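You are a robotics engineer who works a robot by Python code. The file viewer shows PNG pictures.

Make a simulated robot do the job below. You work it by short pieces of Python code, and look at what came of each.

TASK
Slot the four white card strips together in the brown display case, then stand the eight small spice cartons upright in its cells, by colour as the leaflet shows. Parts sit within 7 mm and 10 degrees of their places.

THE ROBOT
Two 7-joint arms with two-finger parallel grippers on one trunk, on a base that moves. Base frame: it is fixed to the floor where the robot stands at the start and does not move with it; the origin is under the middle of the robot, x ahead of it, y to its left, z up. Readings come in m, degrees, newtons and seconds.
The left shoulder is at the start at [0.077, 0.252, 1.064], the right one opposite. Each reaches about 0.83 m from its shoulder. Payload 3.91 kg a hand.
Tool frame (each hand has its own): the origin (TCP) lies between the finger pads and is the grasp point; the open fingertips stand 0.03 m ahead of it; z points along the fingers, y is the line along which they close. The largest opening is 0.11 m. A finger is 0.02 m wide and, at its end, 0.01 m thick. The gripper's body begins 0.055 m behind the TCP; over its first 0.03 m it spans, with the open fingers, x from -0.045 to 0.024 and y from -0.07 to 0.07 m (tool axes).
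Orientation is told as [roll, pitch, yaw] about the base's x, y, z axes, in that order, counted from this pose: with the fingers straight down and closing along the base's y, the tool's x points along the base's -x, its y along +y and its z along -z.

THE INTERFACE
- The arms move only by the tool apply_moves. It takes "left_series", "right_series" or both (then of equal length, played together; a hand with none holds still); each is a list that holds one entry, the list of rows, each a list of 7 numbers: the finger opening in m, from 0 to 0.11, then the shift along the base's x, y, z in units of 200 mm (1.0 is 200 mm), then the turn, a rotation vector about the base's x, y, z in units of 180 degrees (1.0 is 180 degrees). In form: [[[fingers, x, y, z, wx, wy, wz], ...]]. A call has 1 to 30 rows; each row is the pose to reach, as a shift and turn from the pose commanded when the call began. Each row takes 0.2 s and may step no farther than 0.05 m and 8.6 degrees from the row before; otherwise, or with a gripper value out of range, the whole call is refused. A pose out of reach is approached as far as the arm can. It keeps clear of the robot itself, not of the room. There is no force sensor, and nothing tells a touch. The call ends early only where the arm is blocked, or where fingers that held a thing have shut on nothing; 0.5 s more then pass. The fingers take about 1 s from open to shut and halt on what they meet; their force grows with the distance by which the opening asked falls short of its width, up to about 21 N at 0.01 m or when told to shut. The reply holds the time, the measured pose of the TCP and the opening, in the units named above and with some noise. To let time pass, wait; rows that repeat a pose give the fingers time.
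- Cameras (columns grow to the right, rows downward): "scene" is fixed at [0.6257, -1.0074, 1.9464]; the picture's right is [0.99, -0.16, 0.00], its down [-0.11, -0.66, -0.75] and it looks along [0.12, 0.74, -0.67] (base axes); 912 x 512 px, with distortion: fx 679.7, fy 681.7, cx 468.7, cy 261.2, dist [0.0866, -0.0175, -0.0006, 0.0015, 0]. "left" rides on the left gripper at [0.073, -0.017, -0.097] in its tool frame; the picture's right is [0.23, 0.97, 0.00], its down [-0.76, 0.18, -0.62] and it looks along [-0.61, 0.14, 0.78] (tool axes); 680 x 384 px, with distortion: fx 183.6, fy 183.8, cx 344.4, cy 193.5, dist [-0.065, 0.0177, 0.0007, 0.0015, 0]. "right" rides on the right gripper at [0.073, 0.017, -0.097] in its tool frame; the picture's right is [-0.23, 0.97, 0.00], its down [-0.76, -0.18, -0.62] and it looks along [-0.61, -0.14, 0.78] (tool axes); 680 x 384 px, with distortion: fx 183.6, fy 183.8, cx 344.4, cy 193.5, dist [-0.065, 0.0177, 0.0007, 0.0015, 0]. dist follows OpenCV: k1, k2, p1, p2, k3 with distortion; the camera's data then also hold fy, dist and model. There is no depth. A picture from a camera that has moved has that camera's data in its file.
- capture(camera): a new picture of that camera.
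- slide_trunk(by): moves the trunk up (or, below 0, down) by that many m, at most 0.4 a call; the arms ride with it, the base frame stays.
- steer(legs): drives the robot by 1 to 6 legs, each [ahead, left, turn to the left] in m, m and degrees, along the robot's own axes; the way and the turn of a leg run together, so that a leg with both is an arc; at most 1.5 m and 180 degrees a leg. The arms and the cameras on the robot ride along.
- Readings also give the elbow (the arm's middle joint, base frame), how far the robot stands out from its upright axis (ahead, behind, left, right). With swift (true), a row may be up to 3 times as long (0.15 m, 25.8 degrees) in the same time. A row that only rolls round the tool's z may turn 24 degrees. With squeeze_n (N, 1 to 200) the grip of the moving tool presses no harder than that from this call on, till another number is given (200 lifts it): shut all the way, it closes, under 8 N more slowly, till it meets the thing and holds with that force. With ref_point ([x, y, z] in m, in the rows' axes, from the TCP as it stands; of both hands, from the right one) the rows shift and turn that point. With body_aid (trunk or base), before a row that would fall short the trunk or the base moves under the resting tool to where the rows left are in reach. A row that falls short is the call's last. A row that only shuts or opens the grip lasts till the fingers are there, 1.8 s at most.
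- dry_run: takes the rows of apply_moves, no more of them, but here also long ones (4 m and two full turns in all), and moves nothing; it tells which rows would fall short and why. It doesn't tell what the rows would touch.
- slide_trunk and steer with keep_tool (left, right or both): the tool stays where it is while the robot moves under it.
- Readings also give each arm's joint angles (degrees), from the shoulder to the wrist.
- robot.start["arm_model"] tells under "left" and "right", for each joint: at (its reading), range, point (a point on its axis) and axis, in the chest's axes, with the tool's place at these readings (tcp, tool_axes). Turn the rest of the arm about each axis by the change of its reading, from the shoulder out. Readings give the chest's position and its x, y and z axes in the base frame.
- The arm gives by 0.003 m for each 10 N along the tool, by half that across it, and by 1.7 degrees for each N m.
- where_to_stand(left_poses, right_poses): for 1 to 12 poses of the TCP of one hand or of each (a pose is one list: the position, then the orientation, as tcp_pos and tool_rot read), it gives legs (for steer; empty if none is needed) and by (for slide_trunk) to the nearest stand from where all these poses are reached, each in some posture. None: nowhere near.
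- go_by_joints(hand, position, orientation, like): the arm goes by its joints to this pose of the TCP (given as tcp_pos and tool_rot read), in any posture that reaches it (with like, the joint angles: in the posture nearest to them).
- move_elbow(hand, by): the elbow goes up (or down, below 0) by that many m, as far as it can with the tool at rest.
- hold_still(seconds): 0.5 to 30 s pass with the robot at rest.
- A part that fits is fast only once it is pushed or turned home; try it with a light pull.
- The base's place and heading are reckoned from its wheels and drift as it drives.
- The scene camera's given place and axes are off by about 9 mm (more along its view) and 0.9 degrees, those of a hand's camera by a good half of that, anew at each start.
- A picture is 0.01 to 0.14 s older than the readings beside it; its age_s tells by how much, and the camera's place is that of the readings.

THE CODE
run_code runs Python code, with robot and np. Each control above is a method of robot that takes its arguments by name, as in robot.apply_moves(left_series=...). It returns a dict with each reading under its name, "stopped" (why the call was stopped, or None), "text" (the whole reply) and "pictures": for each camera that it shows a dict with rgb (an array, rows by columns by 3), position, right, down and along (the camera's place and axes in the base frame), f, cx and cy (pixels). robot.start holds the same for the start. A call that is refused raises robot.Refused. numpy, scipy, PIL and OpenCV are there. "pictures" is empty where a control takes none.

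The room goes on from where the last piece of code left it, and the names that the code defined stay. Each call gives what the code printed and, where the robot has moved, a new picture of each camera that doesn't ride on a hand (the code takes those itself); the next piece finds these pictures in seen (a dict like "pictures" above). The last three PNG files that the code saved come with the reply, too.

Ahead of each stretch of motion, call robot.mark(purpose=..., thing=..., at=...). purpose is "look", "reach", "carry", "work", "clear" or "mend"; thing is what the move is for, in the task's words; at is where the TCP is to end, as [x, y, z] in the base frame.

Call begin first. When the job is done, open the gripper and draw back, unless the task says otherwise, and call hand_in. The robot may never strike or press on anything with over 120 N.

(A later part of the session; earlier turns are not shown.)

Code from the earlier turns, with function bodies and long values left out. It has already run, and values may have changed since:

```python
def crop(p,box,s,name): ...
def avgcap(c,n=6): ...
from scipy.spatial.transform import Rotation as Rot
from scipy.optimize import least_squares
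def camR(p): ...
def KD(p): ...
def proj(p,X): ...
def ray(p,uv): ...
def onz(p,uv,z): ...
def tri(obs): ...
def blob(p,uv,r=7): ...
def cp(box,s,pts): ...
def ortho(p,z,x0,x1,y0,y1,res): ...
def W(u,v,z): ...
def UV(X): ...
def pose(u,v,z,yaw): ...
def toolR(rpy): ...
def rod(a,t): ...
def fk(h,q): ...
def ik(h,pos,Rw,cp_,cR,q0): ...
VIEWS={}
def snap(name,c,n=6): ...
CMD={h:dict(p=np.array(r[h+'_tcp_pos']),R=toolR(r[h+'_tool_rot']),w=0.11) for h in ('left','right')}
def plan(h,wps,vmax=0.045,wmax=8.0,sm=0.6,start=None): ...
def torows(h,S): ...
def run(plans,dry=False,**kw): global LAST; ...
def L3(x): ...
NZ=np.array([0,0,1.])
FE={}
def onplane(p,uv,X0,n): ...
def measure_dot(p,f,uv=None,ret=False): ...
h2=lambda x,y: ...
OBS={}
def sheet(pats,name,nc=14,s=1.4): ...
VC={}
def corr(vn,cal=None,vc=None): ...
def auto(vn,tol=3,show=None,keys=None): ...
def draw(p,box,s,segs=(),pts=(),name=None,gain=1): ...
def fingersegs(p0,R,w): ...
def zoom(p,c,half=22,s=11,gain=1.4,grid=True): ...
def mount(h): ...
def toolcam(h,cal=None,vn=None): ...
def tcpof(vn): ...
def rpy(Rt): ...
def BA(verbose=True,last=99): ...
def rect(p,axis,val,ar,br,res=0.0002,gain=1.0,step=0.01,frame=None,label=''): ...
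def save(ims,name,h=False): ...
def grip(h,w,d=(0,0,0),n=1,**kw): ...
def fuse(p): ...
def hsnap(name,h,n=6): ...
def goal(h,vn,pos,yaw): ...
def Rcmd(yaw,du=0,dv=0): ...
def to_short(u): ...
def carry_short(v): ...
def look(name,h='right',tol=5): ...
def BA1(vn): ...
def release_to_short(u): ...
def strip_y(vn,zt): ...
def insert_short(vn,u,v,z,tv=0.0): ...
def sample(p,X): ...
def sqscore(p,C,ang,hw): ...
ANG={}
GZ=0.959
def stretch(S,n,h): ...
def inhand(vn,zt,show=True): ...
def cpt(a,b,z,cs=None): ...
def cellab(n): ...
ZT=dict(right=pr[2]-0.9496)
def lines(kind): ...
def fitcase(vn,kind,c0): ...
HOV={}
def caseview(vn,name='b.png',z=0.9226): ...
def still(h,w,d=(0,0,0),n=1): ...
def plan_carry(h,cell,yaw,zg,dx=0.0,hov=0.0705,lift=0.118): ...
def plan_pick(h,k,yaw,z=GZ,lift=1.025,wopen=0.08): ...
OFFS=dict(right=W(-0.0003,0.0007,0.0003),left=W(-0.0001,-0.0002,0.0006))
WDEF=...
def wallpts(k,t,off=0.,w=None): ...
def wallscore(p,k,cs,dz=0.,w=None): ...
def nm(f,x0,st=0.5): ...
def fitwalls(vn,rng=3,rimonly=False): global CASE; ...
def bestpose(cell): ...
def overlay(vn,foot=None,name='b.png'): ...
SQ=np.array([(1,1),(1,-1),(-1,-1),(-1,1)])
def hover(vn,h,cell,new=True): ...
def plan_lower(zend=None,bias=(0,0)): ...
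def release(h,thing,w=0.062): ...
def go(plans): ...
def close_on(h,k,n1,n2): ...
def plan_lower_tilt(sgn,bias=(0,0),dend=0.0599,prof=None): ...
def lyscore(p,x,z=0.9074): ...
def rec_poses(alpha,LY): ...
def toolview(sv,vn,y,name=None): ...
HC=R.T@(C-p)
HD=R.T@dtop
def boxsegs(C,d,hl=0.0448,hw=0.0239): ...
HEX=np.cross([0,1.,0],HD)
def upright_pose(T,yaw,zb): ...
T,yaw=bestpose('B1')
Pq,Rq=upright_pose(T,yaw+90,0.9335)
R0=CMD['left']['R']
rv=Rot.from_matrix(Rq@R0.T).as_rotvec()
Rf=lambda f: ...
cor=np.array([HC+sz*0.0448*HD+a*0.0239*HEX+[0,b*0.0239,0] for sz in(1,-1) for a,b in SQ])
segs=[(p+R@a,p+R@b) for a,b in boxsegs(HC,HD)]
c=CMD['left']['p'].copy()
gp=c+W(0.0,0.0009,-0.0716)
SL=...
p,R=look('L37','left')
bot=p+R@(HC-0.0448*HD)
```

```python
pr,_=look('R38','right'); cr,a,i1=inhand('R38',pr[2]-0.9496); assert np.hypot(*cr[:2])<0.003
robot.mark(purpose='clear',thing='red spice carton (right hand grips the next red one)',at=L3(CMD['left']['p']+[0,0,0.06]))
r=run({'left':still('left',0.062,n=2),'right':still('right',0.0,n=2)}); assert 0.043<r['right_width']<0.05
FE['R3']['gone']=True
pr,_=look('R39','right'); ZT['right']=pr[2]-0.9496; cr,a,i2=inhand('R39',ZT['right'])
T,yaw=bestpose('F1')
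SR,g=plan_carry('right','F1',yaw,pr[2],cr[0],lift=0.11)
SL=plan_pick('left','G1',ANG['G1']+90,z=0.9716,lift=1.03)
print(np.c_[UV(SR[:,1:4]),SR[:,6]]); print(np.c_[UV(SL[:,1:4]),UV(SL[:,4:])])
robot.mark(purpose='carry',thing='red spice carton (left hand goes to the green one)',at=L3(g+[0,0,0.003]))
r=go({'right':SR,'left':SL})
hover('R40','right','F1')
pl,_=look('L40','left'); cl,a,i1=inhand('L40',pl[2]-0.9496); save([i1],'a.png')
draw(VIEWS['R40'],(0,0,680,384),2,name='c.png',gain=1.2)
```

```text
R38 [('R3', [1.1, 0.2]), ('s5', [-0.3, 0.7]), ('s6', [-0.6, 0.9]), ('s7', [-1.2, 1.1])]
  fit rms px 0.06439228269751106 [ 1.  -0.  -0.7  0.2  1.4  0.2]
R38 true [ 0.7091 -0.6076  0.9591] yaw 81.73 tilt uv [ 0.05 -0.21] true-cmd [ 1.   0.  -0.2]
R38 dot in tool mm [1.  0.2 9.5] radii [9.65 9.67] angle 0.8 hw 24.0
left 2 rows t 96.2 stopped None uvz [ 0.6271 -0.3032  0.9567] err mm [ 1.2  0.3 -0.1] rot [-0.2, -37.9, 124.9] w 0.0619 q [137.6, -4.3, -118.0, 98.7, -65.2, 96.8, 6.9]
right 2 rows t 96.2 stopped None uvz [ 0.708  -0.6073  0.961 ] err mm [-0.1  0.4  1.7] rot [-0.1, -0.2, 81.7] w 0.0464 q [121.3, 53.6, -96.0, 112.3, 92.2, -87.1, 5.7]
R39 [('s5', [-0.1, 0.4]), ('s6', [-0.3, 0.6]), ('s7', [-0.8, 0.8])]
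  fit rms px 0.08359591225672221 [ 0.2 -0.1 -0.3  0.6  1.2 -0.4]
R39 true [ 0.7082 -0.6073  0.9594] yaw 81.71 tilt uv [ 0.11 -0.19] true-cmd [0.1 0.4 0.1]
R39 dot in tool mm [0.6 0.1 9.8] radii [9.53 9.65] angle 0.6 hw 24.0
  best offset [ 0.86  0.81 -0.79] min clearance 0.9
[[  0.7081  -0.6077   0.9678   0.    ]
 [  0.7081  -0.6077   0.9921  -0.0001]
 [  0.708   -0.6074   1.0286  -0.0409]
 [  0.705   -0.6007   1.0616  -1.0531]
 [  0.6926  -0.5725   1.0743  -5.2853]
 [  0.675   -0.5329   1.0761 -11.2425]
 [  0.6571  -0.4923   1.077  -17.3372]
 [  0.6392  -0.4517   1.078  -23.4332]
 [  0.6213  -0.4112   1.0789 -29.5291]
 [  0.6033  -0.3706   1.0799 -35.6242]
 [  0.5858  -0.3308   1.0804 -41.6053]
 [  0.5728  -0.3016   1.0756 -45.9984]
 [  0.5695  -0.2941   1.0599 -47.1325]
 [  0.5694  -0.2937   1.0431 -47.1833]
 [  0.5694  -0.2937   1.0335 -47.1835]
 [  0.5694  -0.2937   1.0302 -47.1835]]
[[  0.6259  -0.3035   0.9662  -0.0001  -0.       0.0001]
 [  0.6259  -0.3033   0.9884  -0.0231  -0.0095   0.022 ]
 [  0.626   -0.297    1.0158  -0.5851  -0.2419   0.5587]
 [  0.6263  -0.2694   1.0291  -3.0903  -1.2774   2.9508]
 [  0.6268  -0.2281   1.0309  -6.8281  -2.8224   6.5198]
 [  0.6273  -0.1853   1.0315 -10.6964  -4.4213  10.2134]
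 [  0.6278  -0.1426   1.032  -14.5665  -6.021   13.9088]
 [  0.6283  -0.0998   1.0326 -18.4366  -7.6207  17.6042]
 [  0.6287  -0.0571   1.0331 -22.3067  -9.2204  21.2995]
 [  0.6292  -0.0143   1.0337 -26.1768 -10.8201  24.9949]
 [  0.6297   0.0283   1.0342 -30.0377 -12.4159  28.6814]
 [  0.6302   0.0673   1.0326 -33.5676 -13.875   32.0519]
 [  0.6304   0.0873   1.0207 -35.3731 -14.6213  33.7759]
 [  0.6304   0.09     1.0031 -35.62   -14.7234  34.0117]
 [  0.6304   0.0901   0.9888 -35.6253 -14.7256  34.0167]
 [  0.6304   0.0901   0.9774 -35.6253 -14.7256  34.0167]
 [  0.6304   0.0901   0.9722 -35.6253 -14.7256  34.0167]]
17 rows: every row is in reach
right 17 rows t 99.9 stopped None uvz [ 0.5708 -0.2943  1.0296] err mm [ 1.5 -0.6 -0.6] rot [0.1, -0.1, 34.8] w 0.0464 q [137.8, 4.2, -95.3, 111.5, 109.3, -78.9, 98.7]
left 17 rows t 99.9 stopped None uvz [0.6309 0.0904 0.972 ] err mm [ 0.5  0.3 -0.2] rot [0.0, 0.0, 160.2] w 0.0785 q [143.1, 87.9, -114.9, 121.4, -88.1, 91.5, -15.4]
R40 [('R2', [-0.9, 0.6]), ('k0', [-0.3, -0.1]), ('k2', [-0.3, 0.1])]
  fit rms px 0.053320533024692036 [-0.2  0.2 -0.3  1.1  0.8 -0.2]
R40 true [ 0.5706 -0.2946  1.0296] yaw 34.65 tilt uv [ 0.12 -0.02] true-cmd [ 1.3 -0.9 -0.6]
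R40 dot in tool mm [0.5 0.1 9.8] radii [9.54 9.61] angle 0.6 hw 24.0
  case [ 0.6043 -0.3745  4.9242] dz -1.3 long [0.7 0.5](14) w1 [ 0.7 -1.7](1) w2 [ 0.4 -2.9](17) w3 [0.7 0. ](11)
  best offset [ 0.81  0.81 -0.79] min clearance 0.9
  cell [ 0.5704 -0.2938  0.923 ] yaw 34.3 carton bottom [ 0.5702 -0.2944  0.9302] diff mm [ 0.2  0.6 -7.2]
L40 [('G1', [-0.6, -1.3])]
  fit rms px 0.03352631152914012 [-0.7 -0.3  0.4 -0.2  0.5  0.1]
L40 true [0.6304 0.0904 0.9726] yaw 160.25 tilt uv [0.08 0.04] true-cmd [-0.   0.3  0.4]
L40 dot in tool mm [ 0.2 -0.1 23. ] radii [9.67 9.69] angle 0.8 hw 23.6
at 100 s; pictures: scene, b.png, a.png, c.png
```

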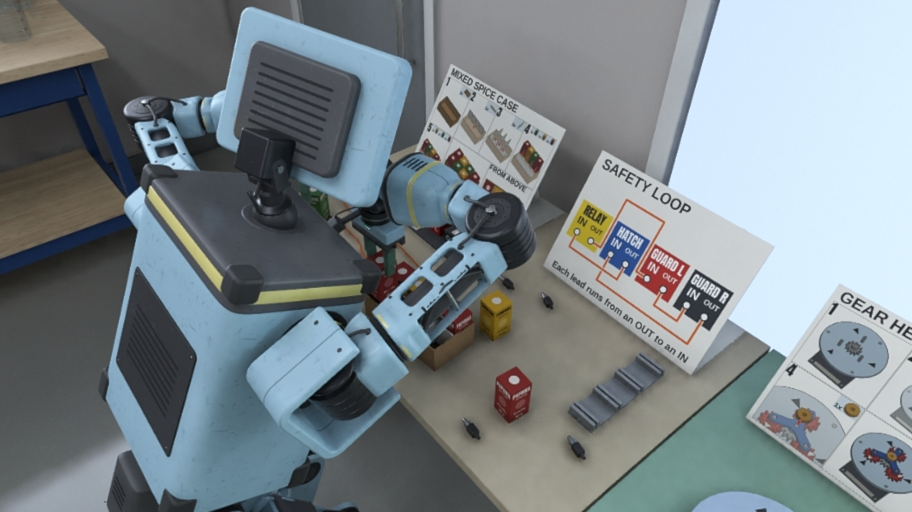

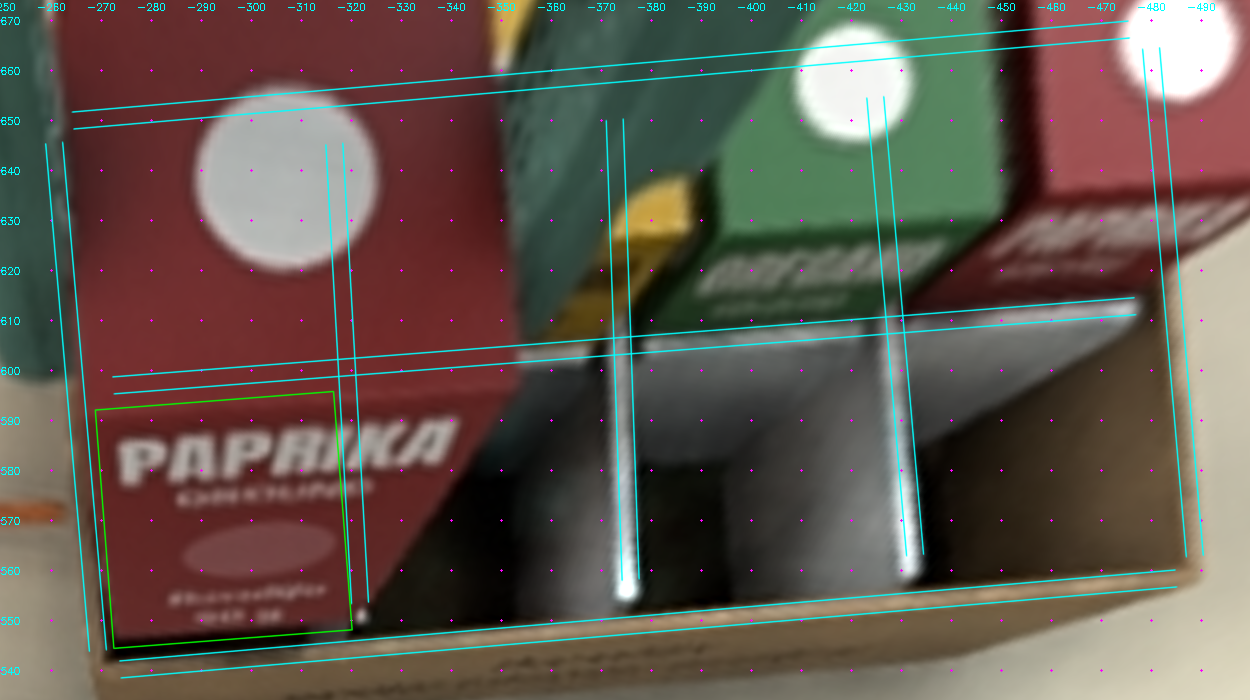

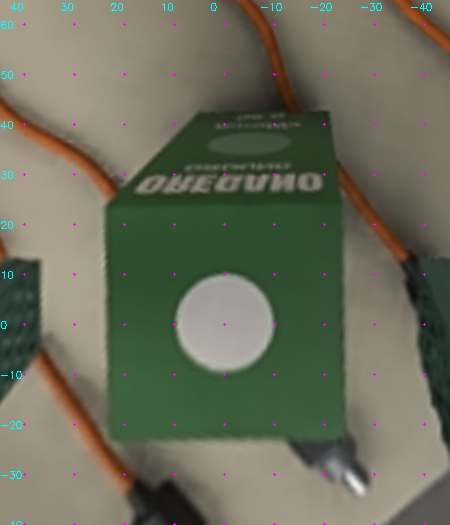

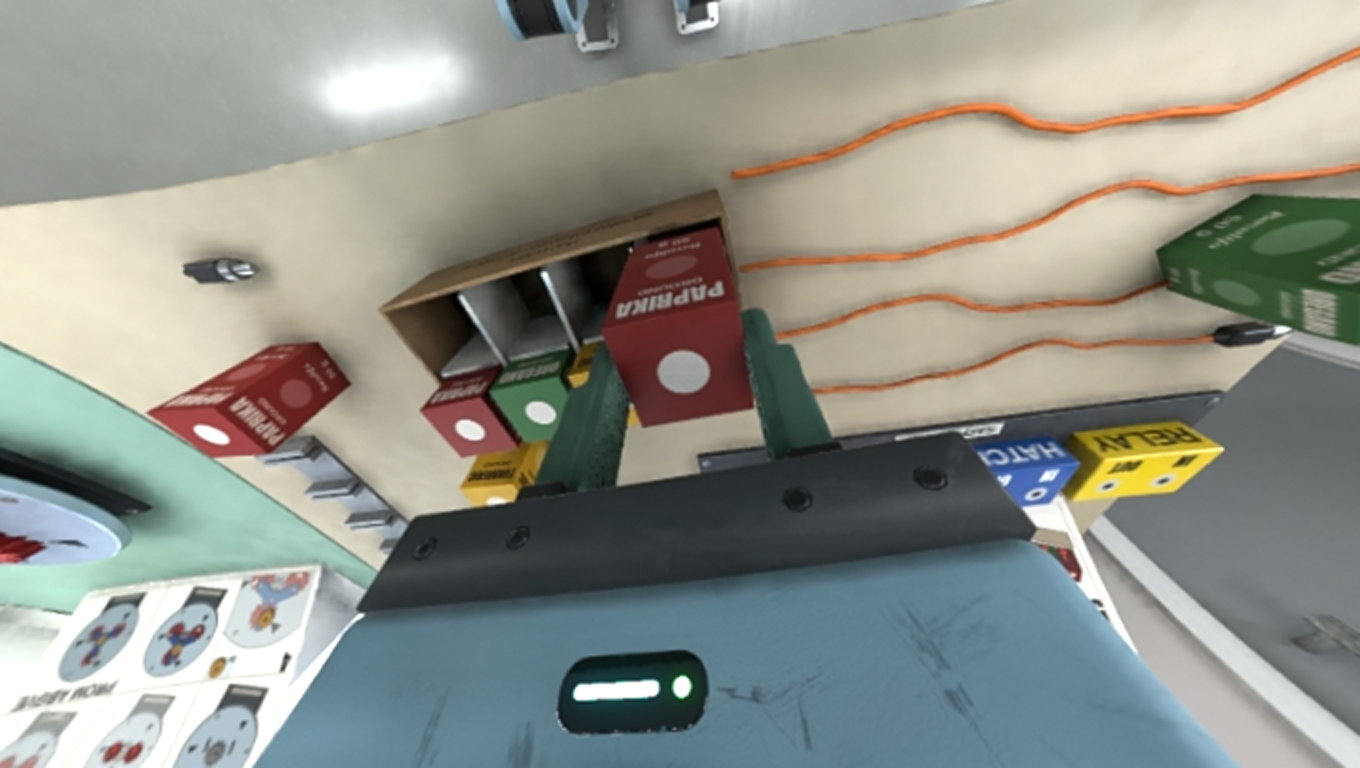

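```python
def prof5(dend=59.9):
    d0=(0.9225-HOV['bot'][2])*1000
    return [(0.6*d0,2,.6),(0.2*d0,4,1),(2,4.5,1),(5,4.5,1),(9,4,1),(15,2.5,1),(24,0.8,1),(min(36,dend-15),0,1),(dend-10 if dend>55 else dend-7,0,1),(dend-3 if dend>55 else dend-2,0,1),(dend,0,1)]
SR,tgt=plan_lower_tilt(-1,bias=(-0.0003,0.0001),prof=prof5()); print(np.c_[UV(SR[:,1:4]),UV(SR[:,4:])])
robot.mark(purpose='carry',thing='red spice carton into the first front cell',at=L3(tgt))
r=go({'right':SR})
pr,_=look('R41','right'); cr,a,i1=inhand('R41',ZT['right']); print(UV(tgt)); overlay('R41')
```

```text
[[ 0.573  -0.2931  1.0276 -0.1475  1.9946 -0.1914]
 [ 0.5765 -0.2926  1.0251 -0.2994  3.9888 -0.319 ]
 [ 0.5773 -0.2926  1.0217 -0.3368  4.4874 -0.3189]
 [ 0.5772 -0.2926  1.0187 -0.3368  4.4874 -0.3189]
 [ 0.5762 -0.2927  1.0145 -0.2994  3.9888 -0.319 ]
 [ 0.5736 -0.2929  1.0081 -0.1871  2.493  -0.3191]
 [ 0.5708 -0.2931  0.9985 -0.0599  0.7978 -0.3191]
 [ 0.5696 -0.2931  0.9861  0.      0.     -0.3191]
 [ 0.5696 -0.2931  0.9722  0.      0.     -0.3191]
 [ 0.5696 -0.2931  0.9652  0.      0.     -0.3191]
 [ 0.5696 -0.2931  0.9622  0.      0.     -0.3191]]
11 rows: every row is in reach
right 11 rows t 102.5 stopped None uvz [ 0.5703 -0.2927  0.9635] err mm [0.7 0.5 1.3] rot [-0.1, -0.3, 34.3] w 0.0464 q [132.5, 2.0, -102.4, 112.8, 101.2, -73.2, 102.0]
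R41 [('R2', [-1.8, 0.9]), ('k0', [-0.1, -0.5])]
  fit rms px 0.030445869668198594 [ 0.2  0.2 -0.4  1.7  0.6 -0.7]
R41 true [ 0.5698 -0.2931  0.9634] yaw 34.19 tilt uv [-0.   -0.29] true-cmd [0.2 0.1 1.1]
R41 dot in tool mm [0.5 0.1 9.8] radii [9.54 9.64] angle 0.4 hw 24.0
[ 0.5709 -0.294   0.962 ]
at 103 s; pictures: scene, b.png
```

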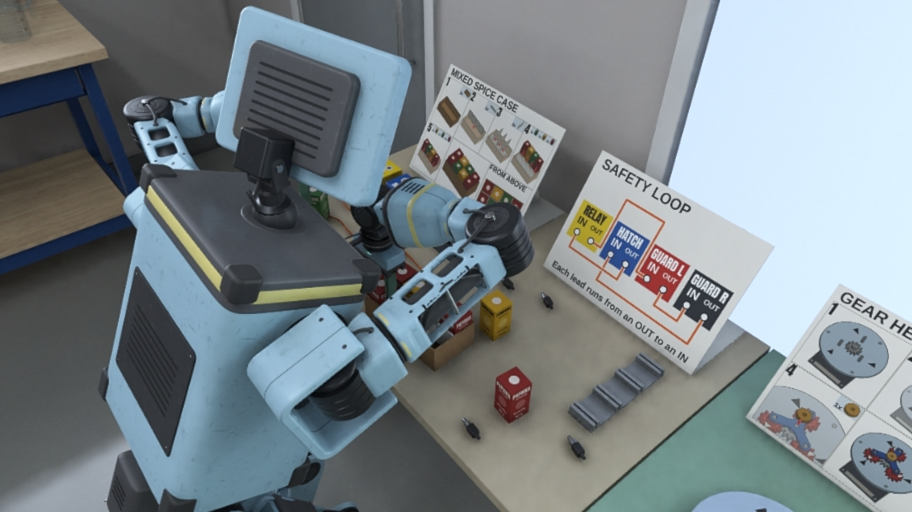

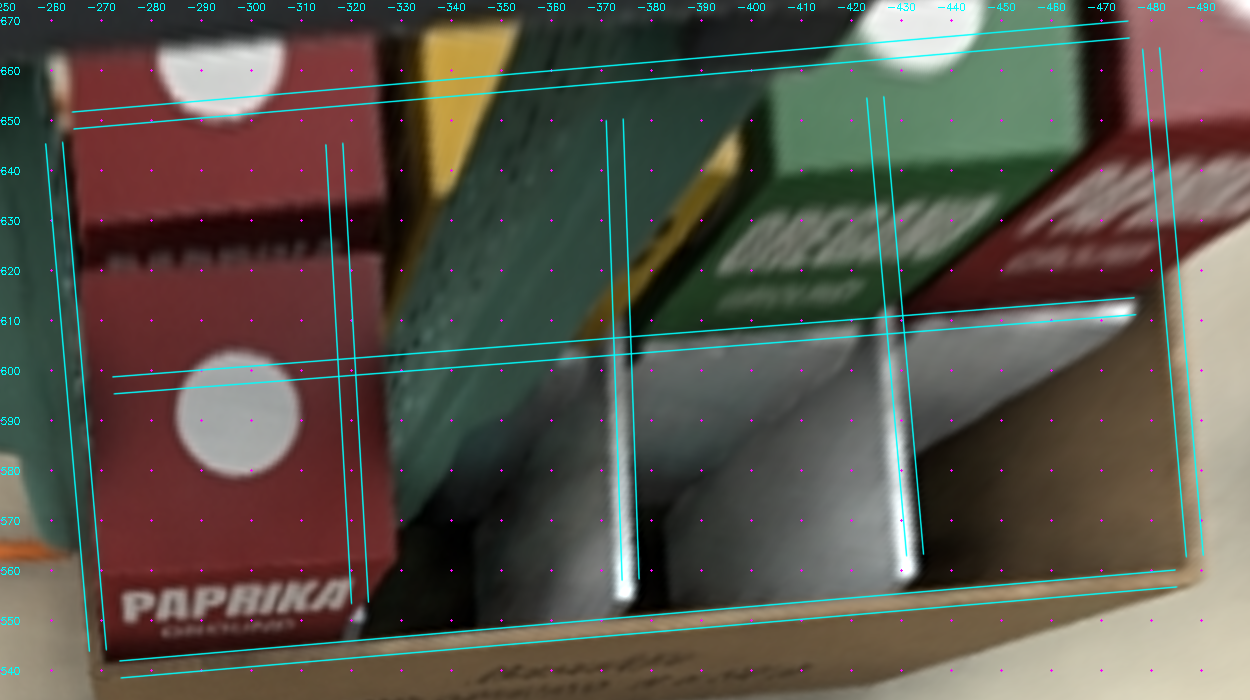

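```python
def dot_at(vn,cell,z=0.9526):
    f=dict(X=cpt(*cellab(cell),z),n=NZ,r=0.009); p=corr(vn); m=measure_dot(p,f)
    return (onz(p,m['uv'],z)[0],m) if m and m['ok'] else (None,m)
for cell in ['B2','B3','B4']:
    obs=[]
    for vn in ['S37','L33','R40','L31']:
        X,m=dot_at(vn,cell)
        if X is not None and not(vn=='L31' and cell!='B4'): obs.append((corr(vn),m['uv']))
    X,e=tri(obs); print(cell,UV(X),e); FE['p'+cell]=dict(X=np.r_[X[:2],0.9526],n=NZ,r=0.009)
release('right','red spice carton')
robot.mark(purpose='reach',thing='red spice carton',at=L3(np.r_[FE['R2']['X'][:2],GZ]))
go({'right':plan_pick('right','R2',ANG['R2'])})
pr,cr=close_on('right','R2','R42','R43')
T,yaw=bestpose('F4')
SR,g=plan_carry('right','F4',yaw,pr[2],cr[0],lift=0.11)
robot.mark(purpose='carry',thing='red spice carton',at=L3(g+[0,0,0.003]))
go({'right':SR})
hover('R44','right','F4')
```

```text
B2 [ 0.63   -0.3459  0.9537] [array([ 0., -0.]), array([0.1, 0.1])]
B3 [ 0.633  -0.3996  0.9536] [array([ 0., -0.]), array([-0. ,  0.2]), array([-0. ,  0.1])]
B4 [ 0.6402 -0.4546  0.9536] [array([ 0.1, -0. ]), array([0.2, 0.3]), array([0.1, 0.1]), array([-0. , -0.1])]
right 1 rows t 103.1 stopped None uvz [ 0.5691 -0.2929  0.9619] err mm [-0.5  0.2 -0.3] rot [-0.1, -0.3, 34.3] w 0.0626 q [132.3, 2.0, -102.6, 112.8, 101.0, -73.1, 102.1]
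16 rows: every row is in reach
right 16 rows t 106.7 stopped None uvz [ 0.6136 -0.653   0.9604] err mm [-2.8 -0.1  1.1] rot [0.0, 0.2, 24.4] w 0.0796 q [132.7, 69.7, -108.4, 131.2, 92.9, -84.5, 64.7]
R42 [('R2', [-0.5, -0.7]), ('Y2', [0.0, -0.2]), ('l3', [-1.0, -0.2]), ('l7', [-0.8, -0.1])]
  fit rms px 0.048730410540215575 [ 0.6  0.3 -0.2  0.6 -0.5  1.7]
R42 true [ 0.6148 -0.6536  0.9604] yaw 24.49 tilt uv [0.02 0.27] true-cmd [-1.6 -0.7  1.1]
R42 dot in tool mm [-1.9  0.2 10.8] radii [9.7  9.75] angle -0.8 hw 24.0
right 2 rows t 107.9 stopped None uvz [ 0.6151 -0.6529  0.9614] err mm [-1.4 -0.2  2.1] rot [0.0, 0.2, 24.6] w 0.0466 q [132.8, 69.6, -108.3, 131.0, 93.0, -84.7, 64.6]
R43 [('Y2', [1.5, 0.2]), ('l3', [2.1, 0.5]), ('l7', [1.7, 0.3])]
  fit rms px 0.018759540957435098 [ 0.3 -0.4 -0.5 -0.6 -0.  -0.6]
R43 true [ 0.6151 -0.6537  0.961 ] yaw 24.52 tilt uv [-0.08  0.25] true-cmd [-1.3 -1.   1.7]
R43 dot in tool mm [-1.6 -0.  11.4] radii [9.56 9.75] angle -0.8 hw 24.2
  best offset [ 0.06  0.27 -0.14] min clearance 1.9
13 rows: every row is in reach
right 13 rows t 111.0 stopped None uvz [ 0.5805 -0.4586  1.0326] err mm [-1.5 -0.   0.8] rot [-0.2, 0.1, 35.1] w 0.0464 q [140.9, 34.1, -99.9, 130.8, 108.7, -80.4, 87.0]
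R44 [('k2', [-1.4, -1.0]), ('k3', [-1.1, -1.0]), ('k4', [-0.6, -1.0]), ('k5', [-0.7, -0.9]), ('pB2', [0.2, -1.0])]
  fit rms px 0.08830699587583164 [ 0.7 -0.5  0.5  3.  -0.9  1.1]
R44 true [ 0.5815 -0.4591  1.0328] yaw 35.14 tilt uv [-0.06 -0.  ] true-cmd [-0.5 -0.6  1. ]
R44 dot in tool mm [-1.6 -0.  11.4] radii [9.55 9.75] angle -0.6 hw 24.2
  case [ 0.6035 -0.3745  4.9258] dz -0.9 long [0.4 0.8](10) w1 [ 0.7 -1.7](5) w2 [ 0.4 -2.9](18) w3 [ 0.6 -0.3](15)
  best offset [-0.37  0.33 -0.36] min clearance 1.4
  cell [ 0.5827 -0.4588  0.923 ] yaw 34.8 carton bottom [ 0.5831 -0.4591  0.9318] diff mm [-0.4  0.4 -8.8]
at 111 s; pictures: scene, a.png, b.png
```

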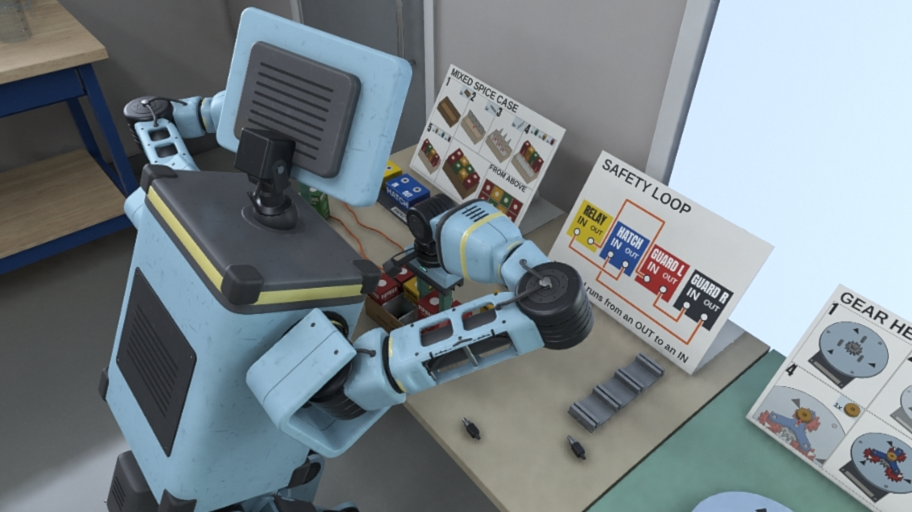

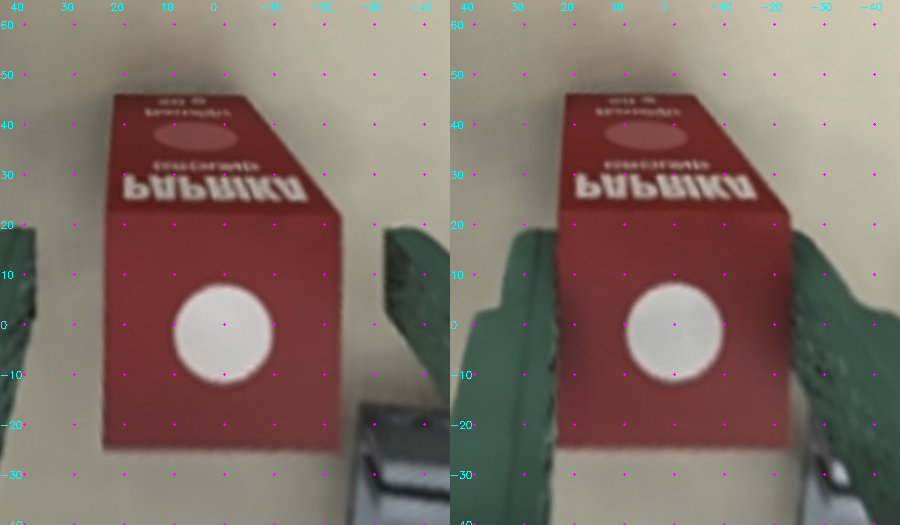

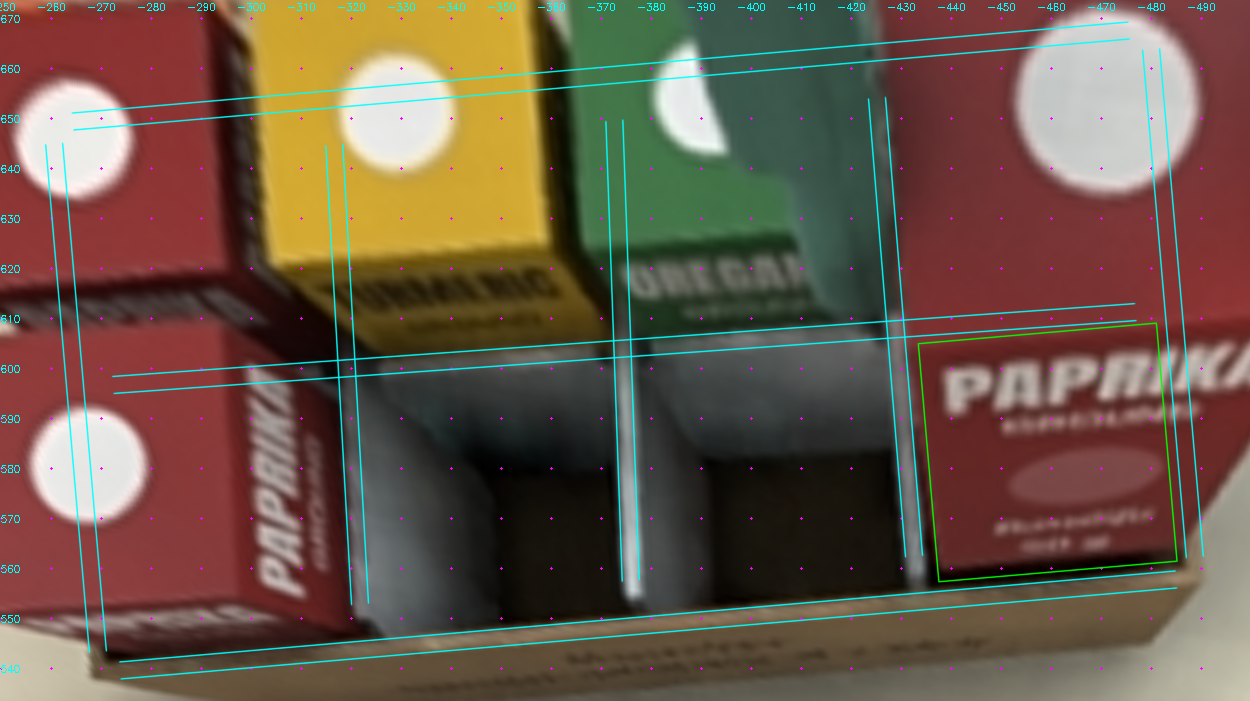

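```python
for k in ['pB2','pB3','pB4']: FE[k]['X'][2]=0.9536
SR,tgt=plan_lower(zend=0.9496+ZT['right']+0.0036,bias=(0.0001,0))
robot.mark(purpose='carry',thing='red spice carton into the fourth front cell',at=L3(tgt))
r=go({'right':SR})
pr,_=look('R45','right'); cr,a,i1=inhand('R45',ZT['right']); print(UV(tgt)); fitwalls('R45',rng=1); overlay('R45')
```

```text
shift [-0.6  0.4] turn -0.4
9 rows: every row is in reach
right 9 rows t 113.0 stopped None uvz [ 0.5814 -0.4579  0.9646] err mm [-0.1  0.2  0.5] rot [-0.2, 0.0, 34.6] w 0.0464 q [134.1, 32.6, -106.9, 132.8, 97.1, -74.9, 91.2]
R45 [('s2', [1.8, -4.6]), ('k2', [-2.6, -0.9]), ('k3', [-2.3, -0.6]), ('k4', [-1.4, -0.5]), ('k5', [-0.9, -0.7])]
  fit rms px 0.45834718145428266 [ -3.   -3.8   1.5  -0.1 -11.3   0.6]
R45 true [ 0.5774 -0.4609  0.967 ] yaw 34.63 tilt uv [-0.53 -0.55] true-cmd [-4.  -2.8  2.9]
R45 dot in tool mm [-1.6 -0.  11.4] radii [9.57 9.74] angle -0.6 hw 24.2
[ 0.581  -0.4588  0.9646]
  case [ 0.6048 -0.3766  4.8028] dz 0.1 long [0.4 0.8](0) w1 [ 0.7 -1.7](4) w2 [ 0.5 -2.6](19) w3 [ 0.6 -0.3](8)
at 113 s; pictures: scene, b.png
```

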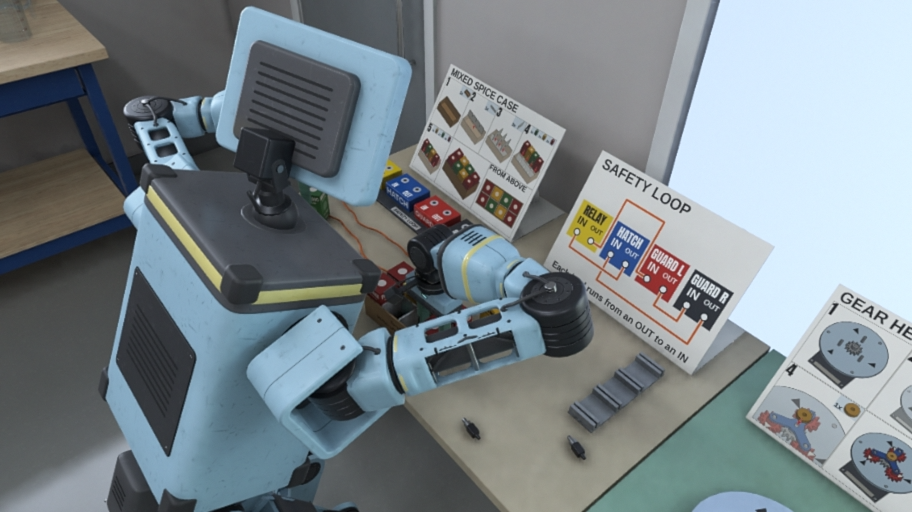

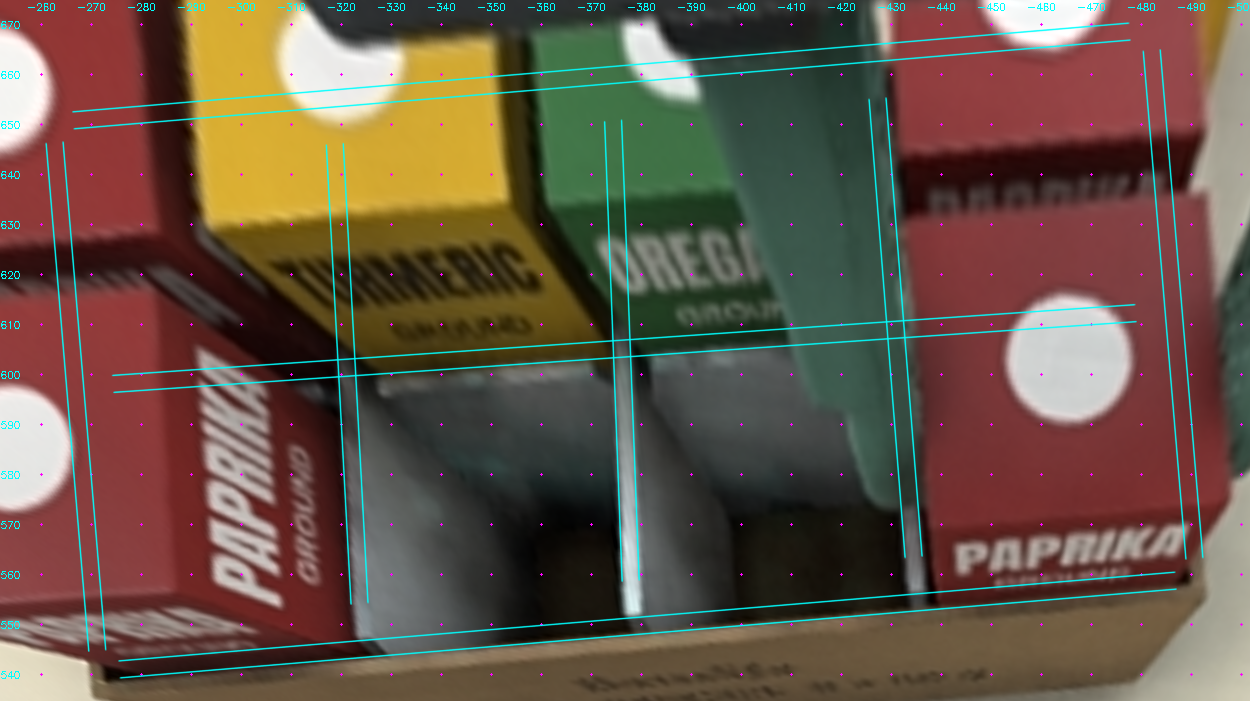

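```python
CASE=np.array([0.6038,-0.3744,4.95]); OBS.pop(('R45','s2')); VC.pop('R45'); BA1('R45'); print(UV(tcpof('R45')[0]))
def BA1(vn):
    ks=[k for v,k in OBS if v==vn]
    while ks:
        f=lambda x:np.r_[((proj(corr(vn,vc={vn:x}),[FE[k]['X'] for k in ks])-[OBS[vn,k] for k in ks])/0.2).ravel(),x/([.0005]*3+[.0012]*3)]
        s=least_squares(f,np.zeros(6),x_scale=.001); e=np.linalg.norm(s.fun[:-6].reshape(-1,2),axis=1)*0.2
        if e.max()<0.6: VC[vn]=s.x; print('  fit rms px %.2f'%np.sqrt((e**2).mean()),(s.x*1000).round(1)); return
        k=ks.pop(int(np.argmax(e))); OBS.pop((vn,k)); print('  dropped',k)
release('right','red spice carton')
robot.mark(purpose='reach',thing='yellow spice carton',at=L3(np.r_[FE['Y2']['X'][:2],0.9716]))
go({'right':plan_pick('right','Y2',ANG['Y2'],z=0.9713,lift=1.02)})
pr,cr=close_on('right','Y2','R46','R47')
```

```text
fit rms px 0.1611317182500557 [-0.2  0.1  0.5  1.6 -0.1  0.9]
[ 0.5809 -0.4582  0.9652]
right 1 rows t 113.6 stopped None uvz [ 0.5807 -0.4576  0.9628] err mm [-0.7  0.5 -1.3] rot [-0.2, 0.1, 34.6] w 0.0623 q [134.0, 32.5, -107.0, 132.7, 97.0, -74.9, 91.2]
10 rows: every row is in reach
right 10 rows t 116.1 stopped None uvz [ 0.729  -0.4796  0.9715] err mm [ 1.4 -0.2 -0.1] rot [0.0, 0.2, 28.6] w 0.0798 q [130.8, 31.2, -106.6, 103.4, 100.8, -78.9, 69.6]
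R46 [('Y2', [-0.1, -0.8]), ('k5', [-1.3, -0.7]), ('k6', [-0.6, -0.7]), ('k7', [-0.5, -0.8]), ('l0', [-0.6, -0.9]), ('l1', [-0.4, -0.8]), ('l2', [-0.5, -0.8]), ('l4', [-0.6, -0.7]), ('l5', [-0.4, -0.8]), ('l6', [-0.3, -0.7])]
  fit rms px 0.08 [ 0.2  0.1  0.7  0.8  0.2 -0.5]
R46 true [ 0.7289 -0.4796  0.9717] yaw 28.54 tilt uv [0.09 0.21] true-cmd [ 1.3 -0.2  0.1]
R46 dot in tool mm [ 1.  -0.5 22.1] radii [9.65 9.72] angle 0.0 hw 24.0
right 2 rows t 117.2 stopped None uvz [ 0.7286 -0.4798  0.9713] err mm [ 1.   0.1 -0.3] rot [0.0, 0.2, 28.6] w 0.0462 q [130.8, 31.3, -106.5, 103.5, 100.8, -78.8, 69.6]
R47 [('k5', [-1.1, -0.4]), ('k6', [-0.5, -0.4]), ('k7', [-0.4, -0.4]), ('l0', [-0.5, -0.6]), ('l1', [-0.3, -0.5]), ('l2', [-0.4, -0.5]), ('l4', [-0.5, -0.5]), ('l5', [-0.4, -0.5]), ('l6', [-0.3, -0.4])]
  fit rms px 0.07 [ 0.  -0.   0.4  0.8  0.1 -0.3]
R47 true [ 0.7283 -0.4799  0.9712] yaw 28.55 tilt uv [0.12 0.21] true-cmd [ 0.7  0.1 -0.4]
R47 dot in tool mm [ 0.7  0.  21.6] radii [9.52 9.71] angle 0.0 hw 24.2
at 117 s; pictures: scene, a.png
```

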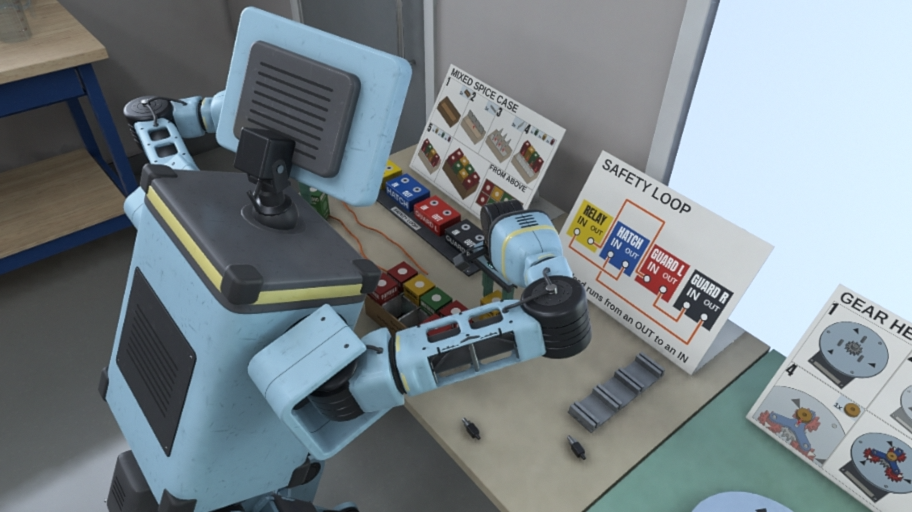

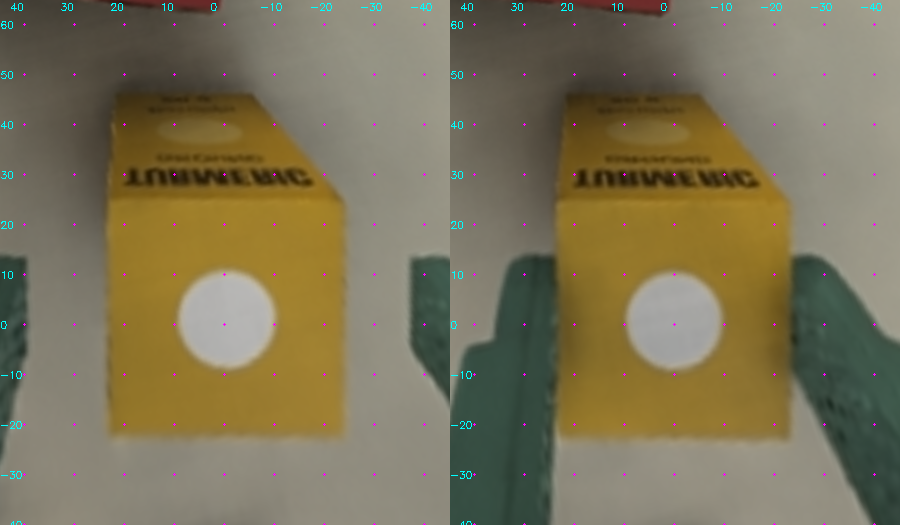

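```python
def plan_carry2(h,T,yaw,zg,dx,hov=0.0705,lift=0.12):
    c=CMD[h]['p'].copy(); R=toolR([0,0,yaw]); g=np.r_[T[:2],zg]-R[:,0]*dx+OFFS[h]
    return plan(h,[dict(p=c+[0,0,0.02],v=0.018),dict(p=np.r_[c[:2],zg+lift+0.003],v=0.035),dict(p=g+[0,0,lift+0.01],R=R,v=0.038),dict(p=g+[0,0,hov+0.01],v=0.018),dict(p=g+[0,0,hov],v=0.008)]),g
T,yaw=bestpose('F3')
SR,g=plan_carry2('right',T,yaw,pr[2],cr[0])
robot.mark(purpose='carry',thing='yellow spice carton',at=L3(np.r_[g[:2],0.985]))
go({'right':SR})
hover('R48','right','F3')
save([inhand(v,ZT['right'])[2] for v in ('R47','R48')],'a.png',True)
```

```text
best offset [ 0.08  1.08 -0.73] min clearance 1.8
14 rows: every row is in reach
right 14 rows t 120.4 stopped None uvz [ 0.5792 -0.4033  1.041 ] err mm [ 0.2 -1.  -1. ] rot [0.2, -0.2, 34.3] w 0.0462 q [142.3, 23.5, -98.7, 125.3, 111.1, -78.2, 92.4]
R48 [('k0', [-1.4, -0.2]), ('k2', [-0.9, -0.2]), ('k3', [-0.8, -0.2]), ('k4', [-0.8, -0.1])]
  fit rms px 0.10 [-0.3  0.3  0.3  0.9 -0.   0.7]
R48 true [ 0.5789 -0.4028  1.0414] yaw 34.33 tilt uv [ 0.13 -0.14] true-cmd [-0.1 -0.5 -0.6]
R48 dot in tool mm [ 0.7  0.  21.6] radii [9.51 9.8 ] angle -0.2 hw 24.0
  case [ 0.6036 -0.3742  4.9549] dz -0.1 long [0.4 0.8](6) w1 [ 0.7 -1.7](5) w2 [ 0.5 -2.6](8) w3 [ 0.6 -0.3](0)
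  best offset [ 0.08  1.08 -0.73] min clearance 1.8
  cell [ 0.5784 -0.4029  0.923 ] yaw 34.4 carton bottom [ 0.5785 -0.4026  0.9302] diff mm [-0.1 -0.4 -7.2]
R47 dot in tool mm [ 0.7  0.  21.6] radii [9.52 9.71] angle 0.0 hw 24.2
R48 dot in tool mm [ 0.7  0.  21.6] radii [9.51 9.8 ] angle -0.2 hw 24.0
at 120 s; pictures: scene, b.png, a.png
```

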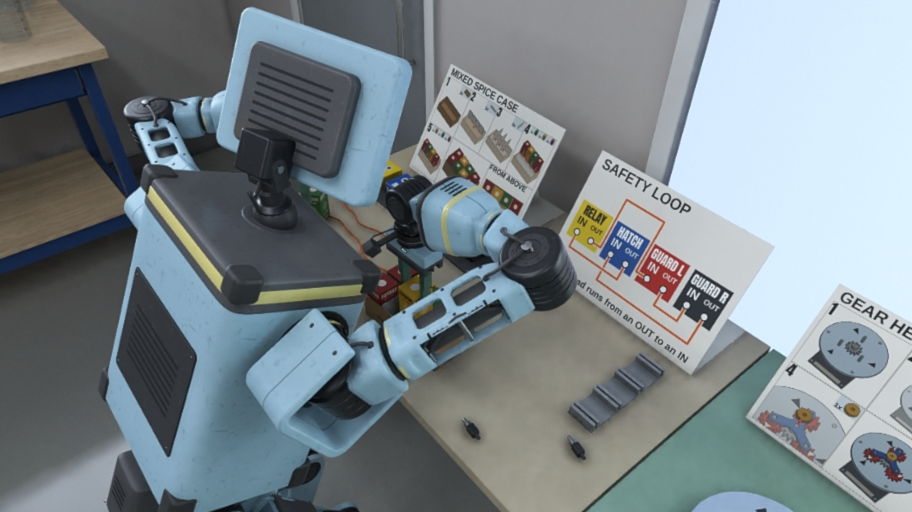

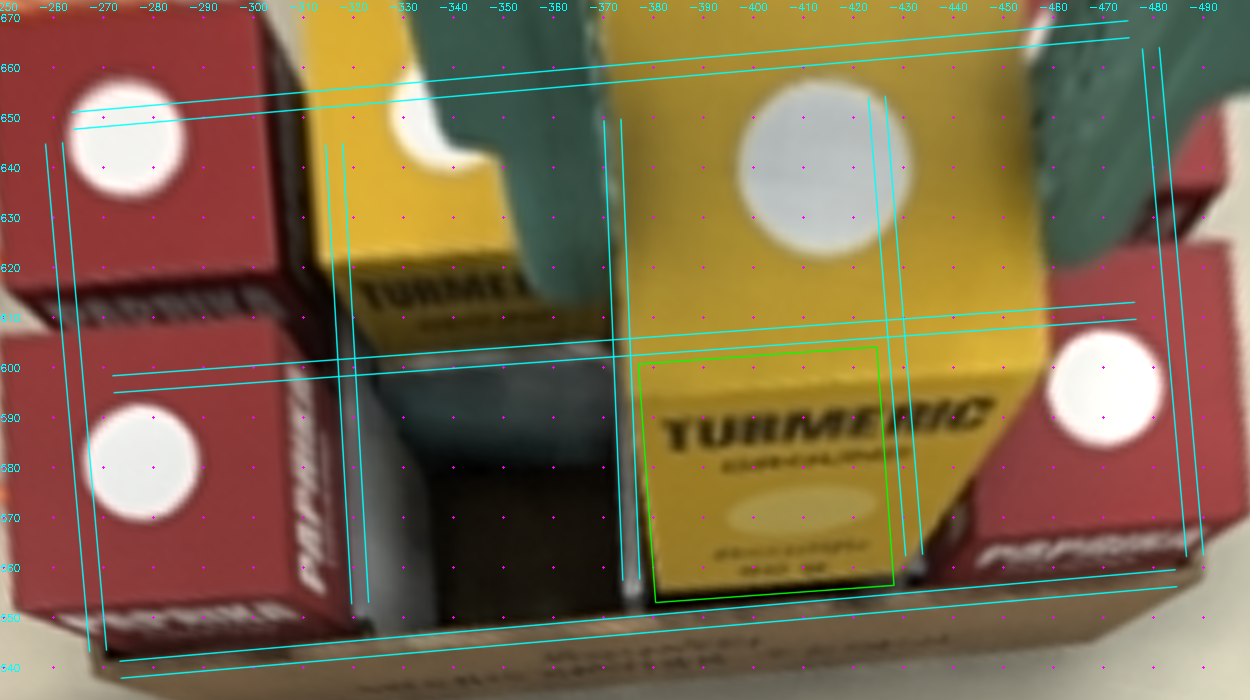

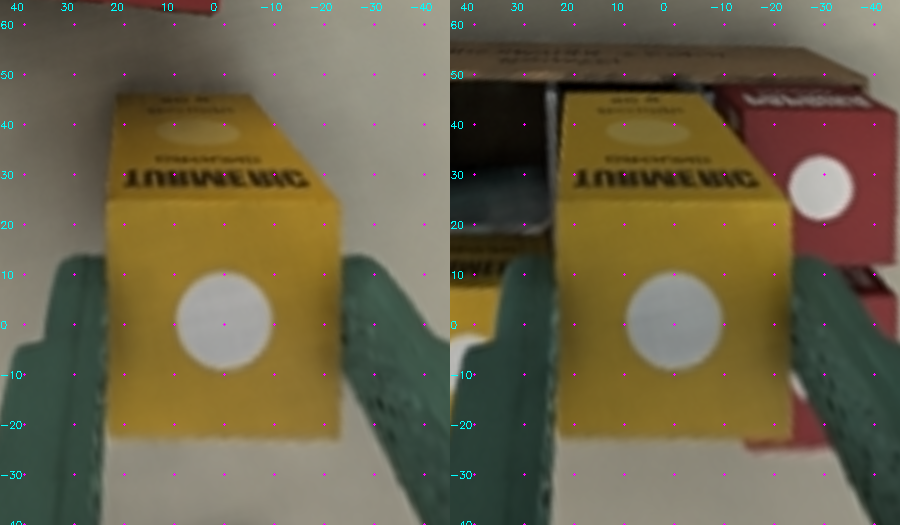

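```python
SR,tgt=plan_lower(zend=0.9851,bias=(0.0001,0.0001))
robot.mark(purpose='carry',thing='yellow spice carton into the third front cell',at=L3(tgt))
r=go({'right':SR})
pr,_=look('R49','right'); cr2,a,i1=inhand('R49',ZT['right']); print(UV(tgt)); overlay('R49')
assert np.linalg.norm(cr2-cr)<0.0006 and abs(pr[2]-0.9851)<0.002
pl,_=look('L49','left'); cl,a,_i=inhand('L49',pl[2]-0.9496); assert np.hypot(*cl[:2])<0.002
robot.mark(purpose='clear',thing='yellow spice carton (left hand grips the green one)',at=L3(CMD['right']['p']+[0,0,0.06]))
r=run({'right':still('right',0.058,n=2),'left':still('left',0.0,(0,0,-0.001),n=2)})
FE['G1']['gone']=True
pr,_=look('R50','right'); cr,a,i1=inhand('R50',pr[2]-0.9536)
pl,_=look('L50','left'); ZT['left']=pl[2]-0.9496; cl,a,i2=inhand('L50',ZT['left']); save([i1,i2],'a.png',True)
caseview('R50','c.png',0.9536)
```

```text
shift [-0.1 -0.2] turn 0.1
8 rows: every row is in reach
right 8 rows t 122.3 stopped None uvz [ 0.5793 -0.4034  0.9874] err mm [ 0.4 -0.8  2. ] rot [0.3, -0.2, 34.3] w 0.0462 q [137.2, 22.1, -104.7, 127.4, 102.3, -73.3, 95.5]
R49 [('k3', [0.2, 0.9]), ('k4', [-0.0, 0.9]), ('pB3', [-0.1, 1.1])]
  fit rms px 0.09 [-0.5 -0.  -0.6 -1.   0.9  0.5]
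R49 true [ 0.5786 -0.4032  0.9857] yaw 34.27 tilt uv [ 0.13 -0.14] true-cmd [-0.3 -0.7  0.3]
R49 dot in tool mm [ 0.6  0.  21.6] radii [9.51 9.79] angle -0.2 hw 24.0
[ 0.5788 -0.403   0.9851]
L49 [('G1', [-0.9, -1.1])]
  fit rms px 0.10 [-0.6 -0.5  0.4 -0.3  0.5  0.2]
L49 true [0.6304 0.0899 0.972 ] yaw 160.25 tilt uv [0.07 0.05] true-cmd [-0.1 -0.2 -0.2]
L49 dot in tool mm [-0.1 -0.5 22.4] radii [9.66 9.69] angle 0.8 hw 23.6
right 2 rows t 123.6 stopped None uvz [ 0.5793 -0.4034  0.9875] err mm [ 0.4 -0.8  2.1] rot [0.3, -0.2, 34.3] w 0.0586 q [137.2, 22.1, -104.7, 127.4, 102.3, -73.3, 95.5]
left 2 rows t 123.6 stopped None uvz [0.6309 0.0905 0.9703] err mm [ 0.4  0.5 -0.9] rot [0.0, 0.0, 160.2] w 0.0466 q [142.7, 87.9, -115.0, 121.4, -88.3, 91.1, -15.3]
R50 [('k3', [0.5, 1.1]), ('k4', [0.2, 1.1]), ('pB3', [-0.1, 1.3])]
  fit rms px 0.10 [-0.6 -0.  -0.8 -1.4  1.1  0.3]
R50 true [ 0.5786 -0.4032  0.9855] yaw 34.26 tilt uv [ 0.11 -0.12] true-cmd [-0.4 -0.7  0.1]
R50 dot in tool mm [-0.6 -0.3 31.9] radii [9.71 9.82] angle -0.6 hw 24.2
L50 []
L50 true [0.6314 0.0907 0.9708] yaw 160.25 tilt uv [ 0.01 -0.03] true-cmd [ 1.   0.7 -0.4]
L50 dot in tool mm [ 0.1  0.  21.2] radii [9.5  9.66] angle 0.0 hw 23.4
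at 124 s; pictures: scene, b.png, a.png, c.png
```

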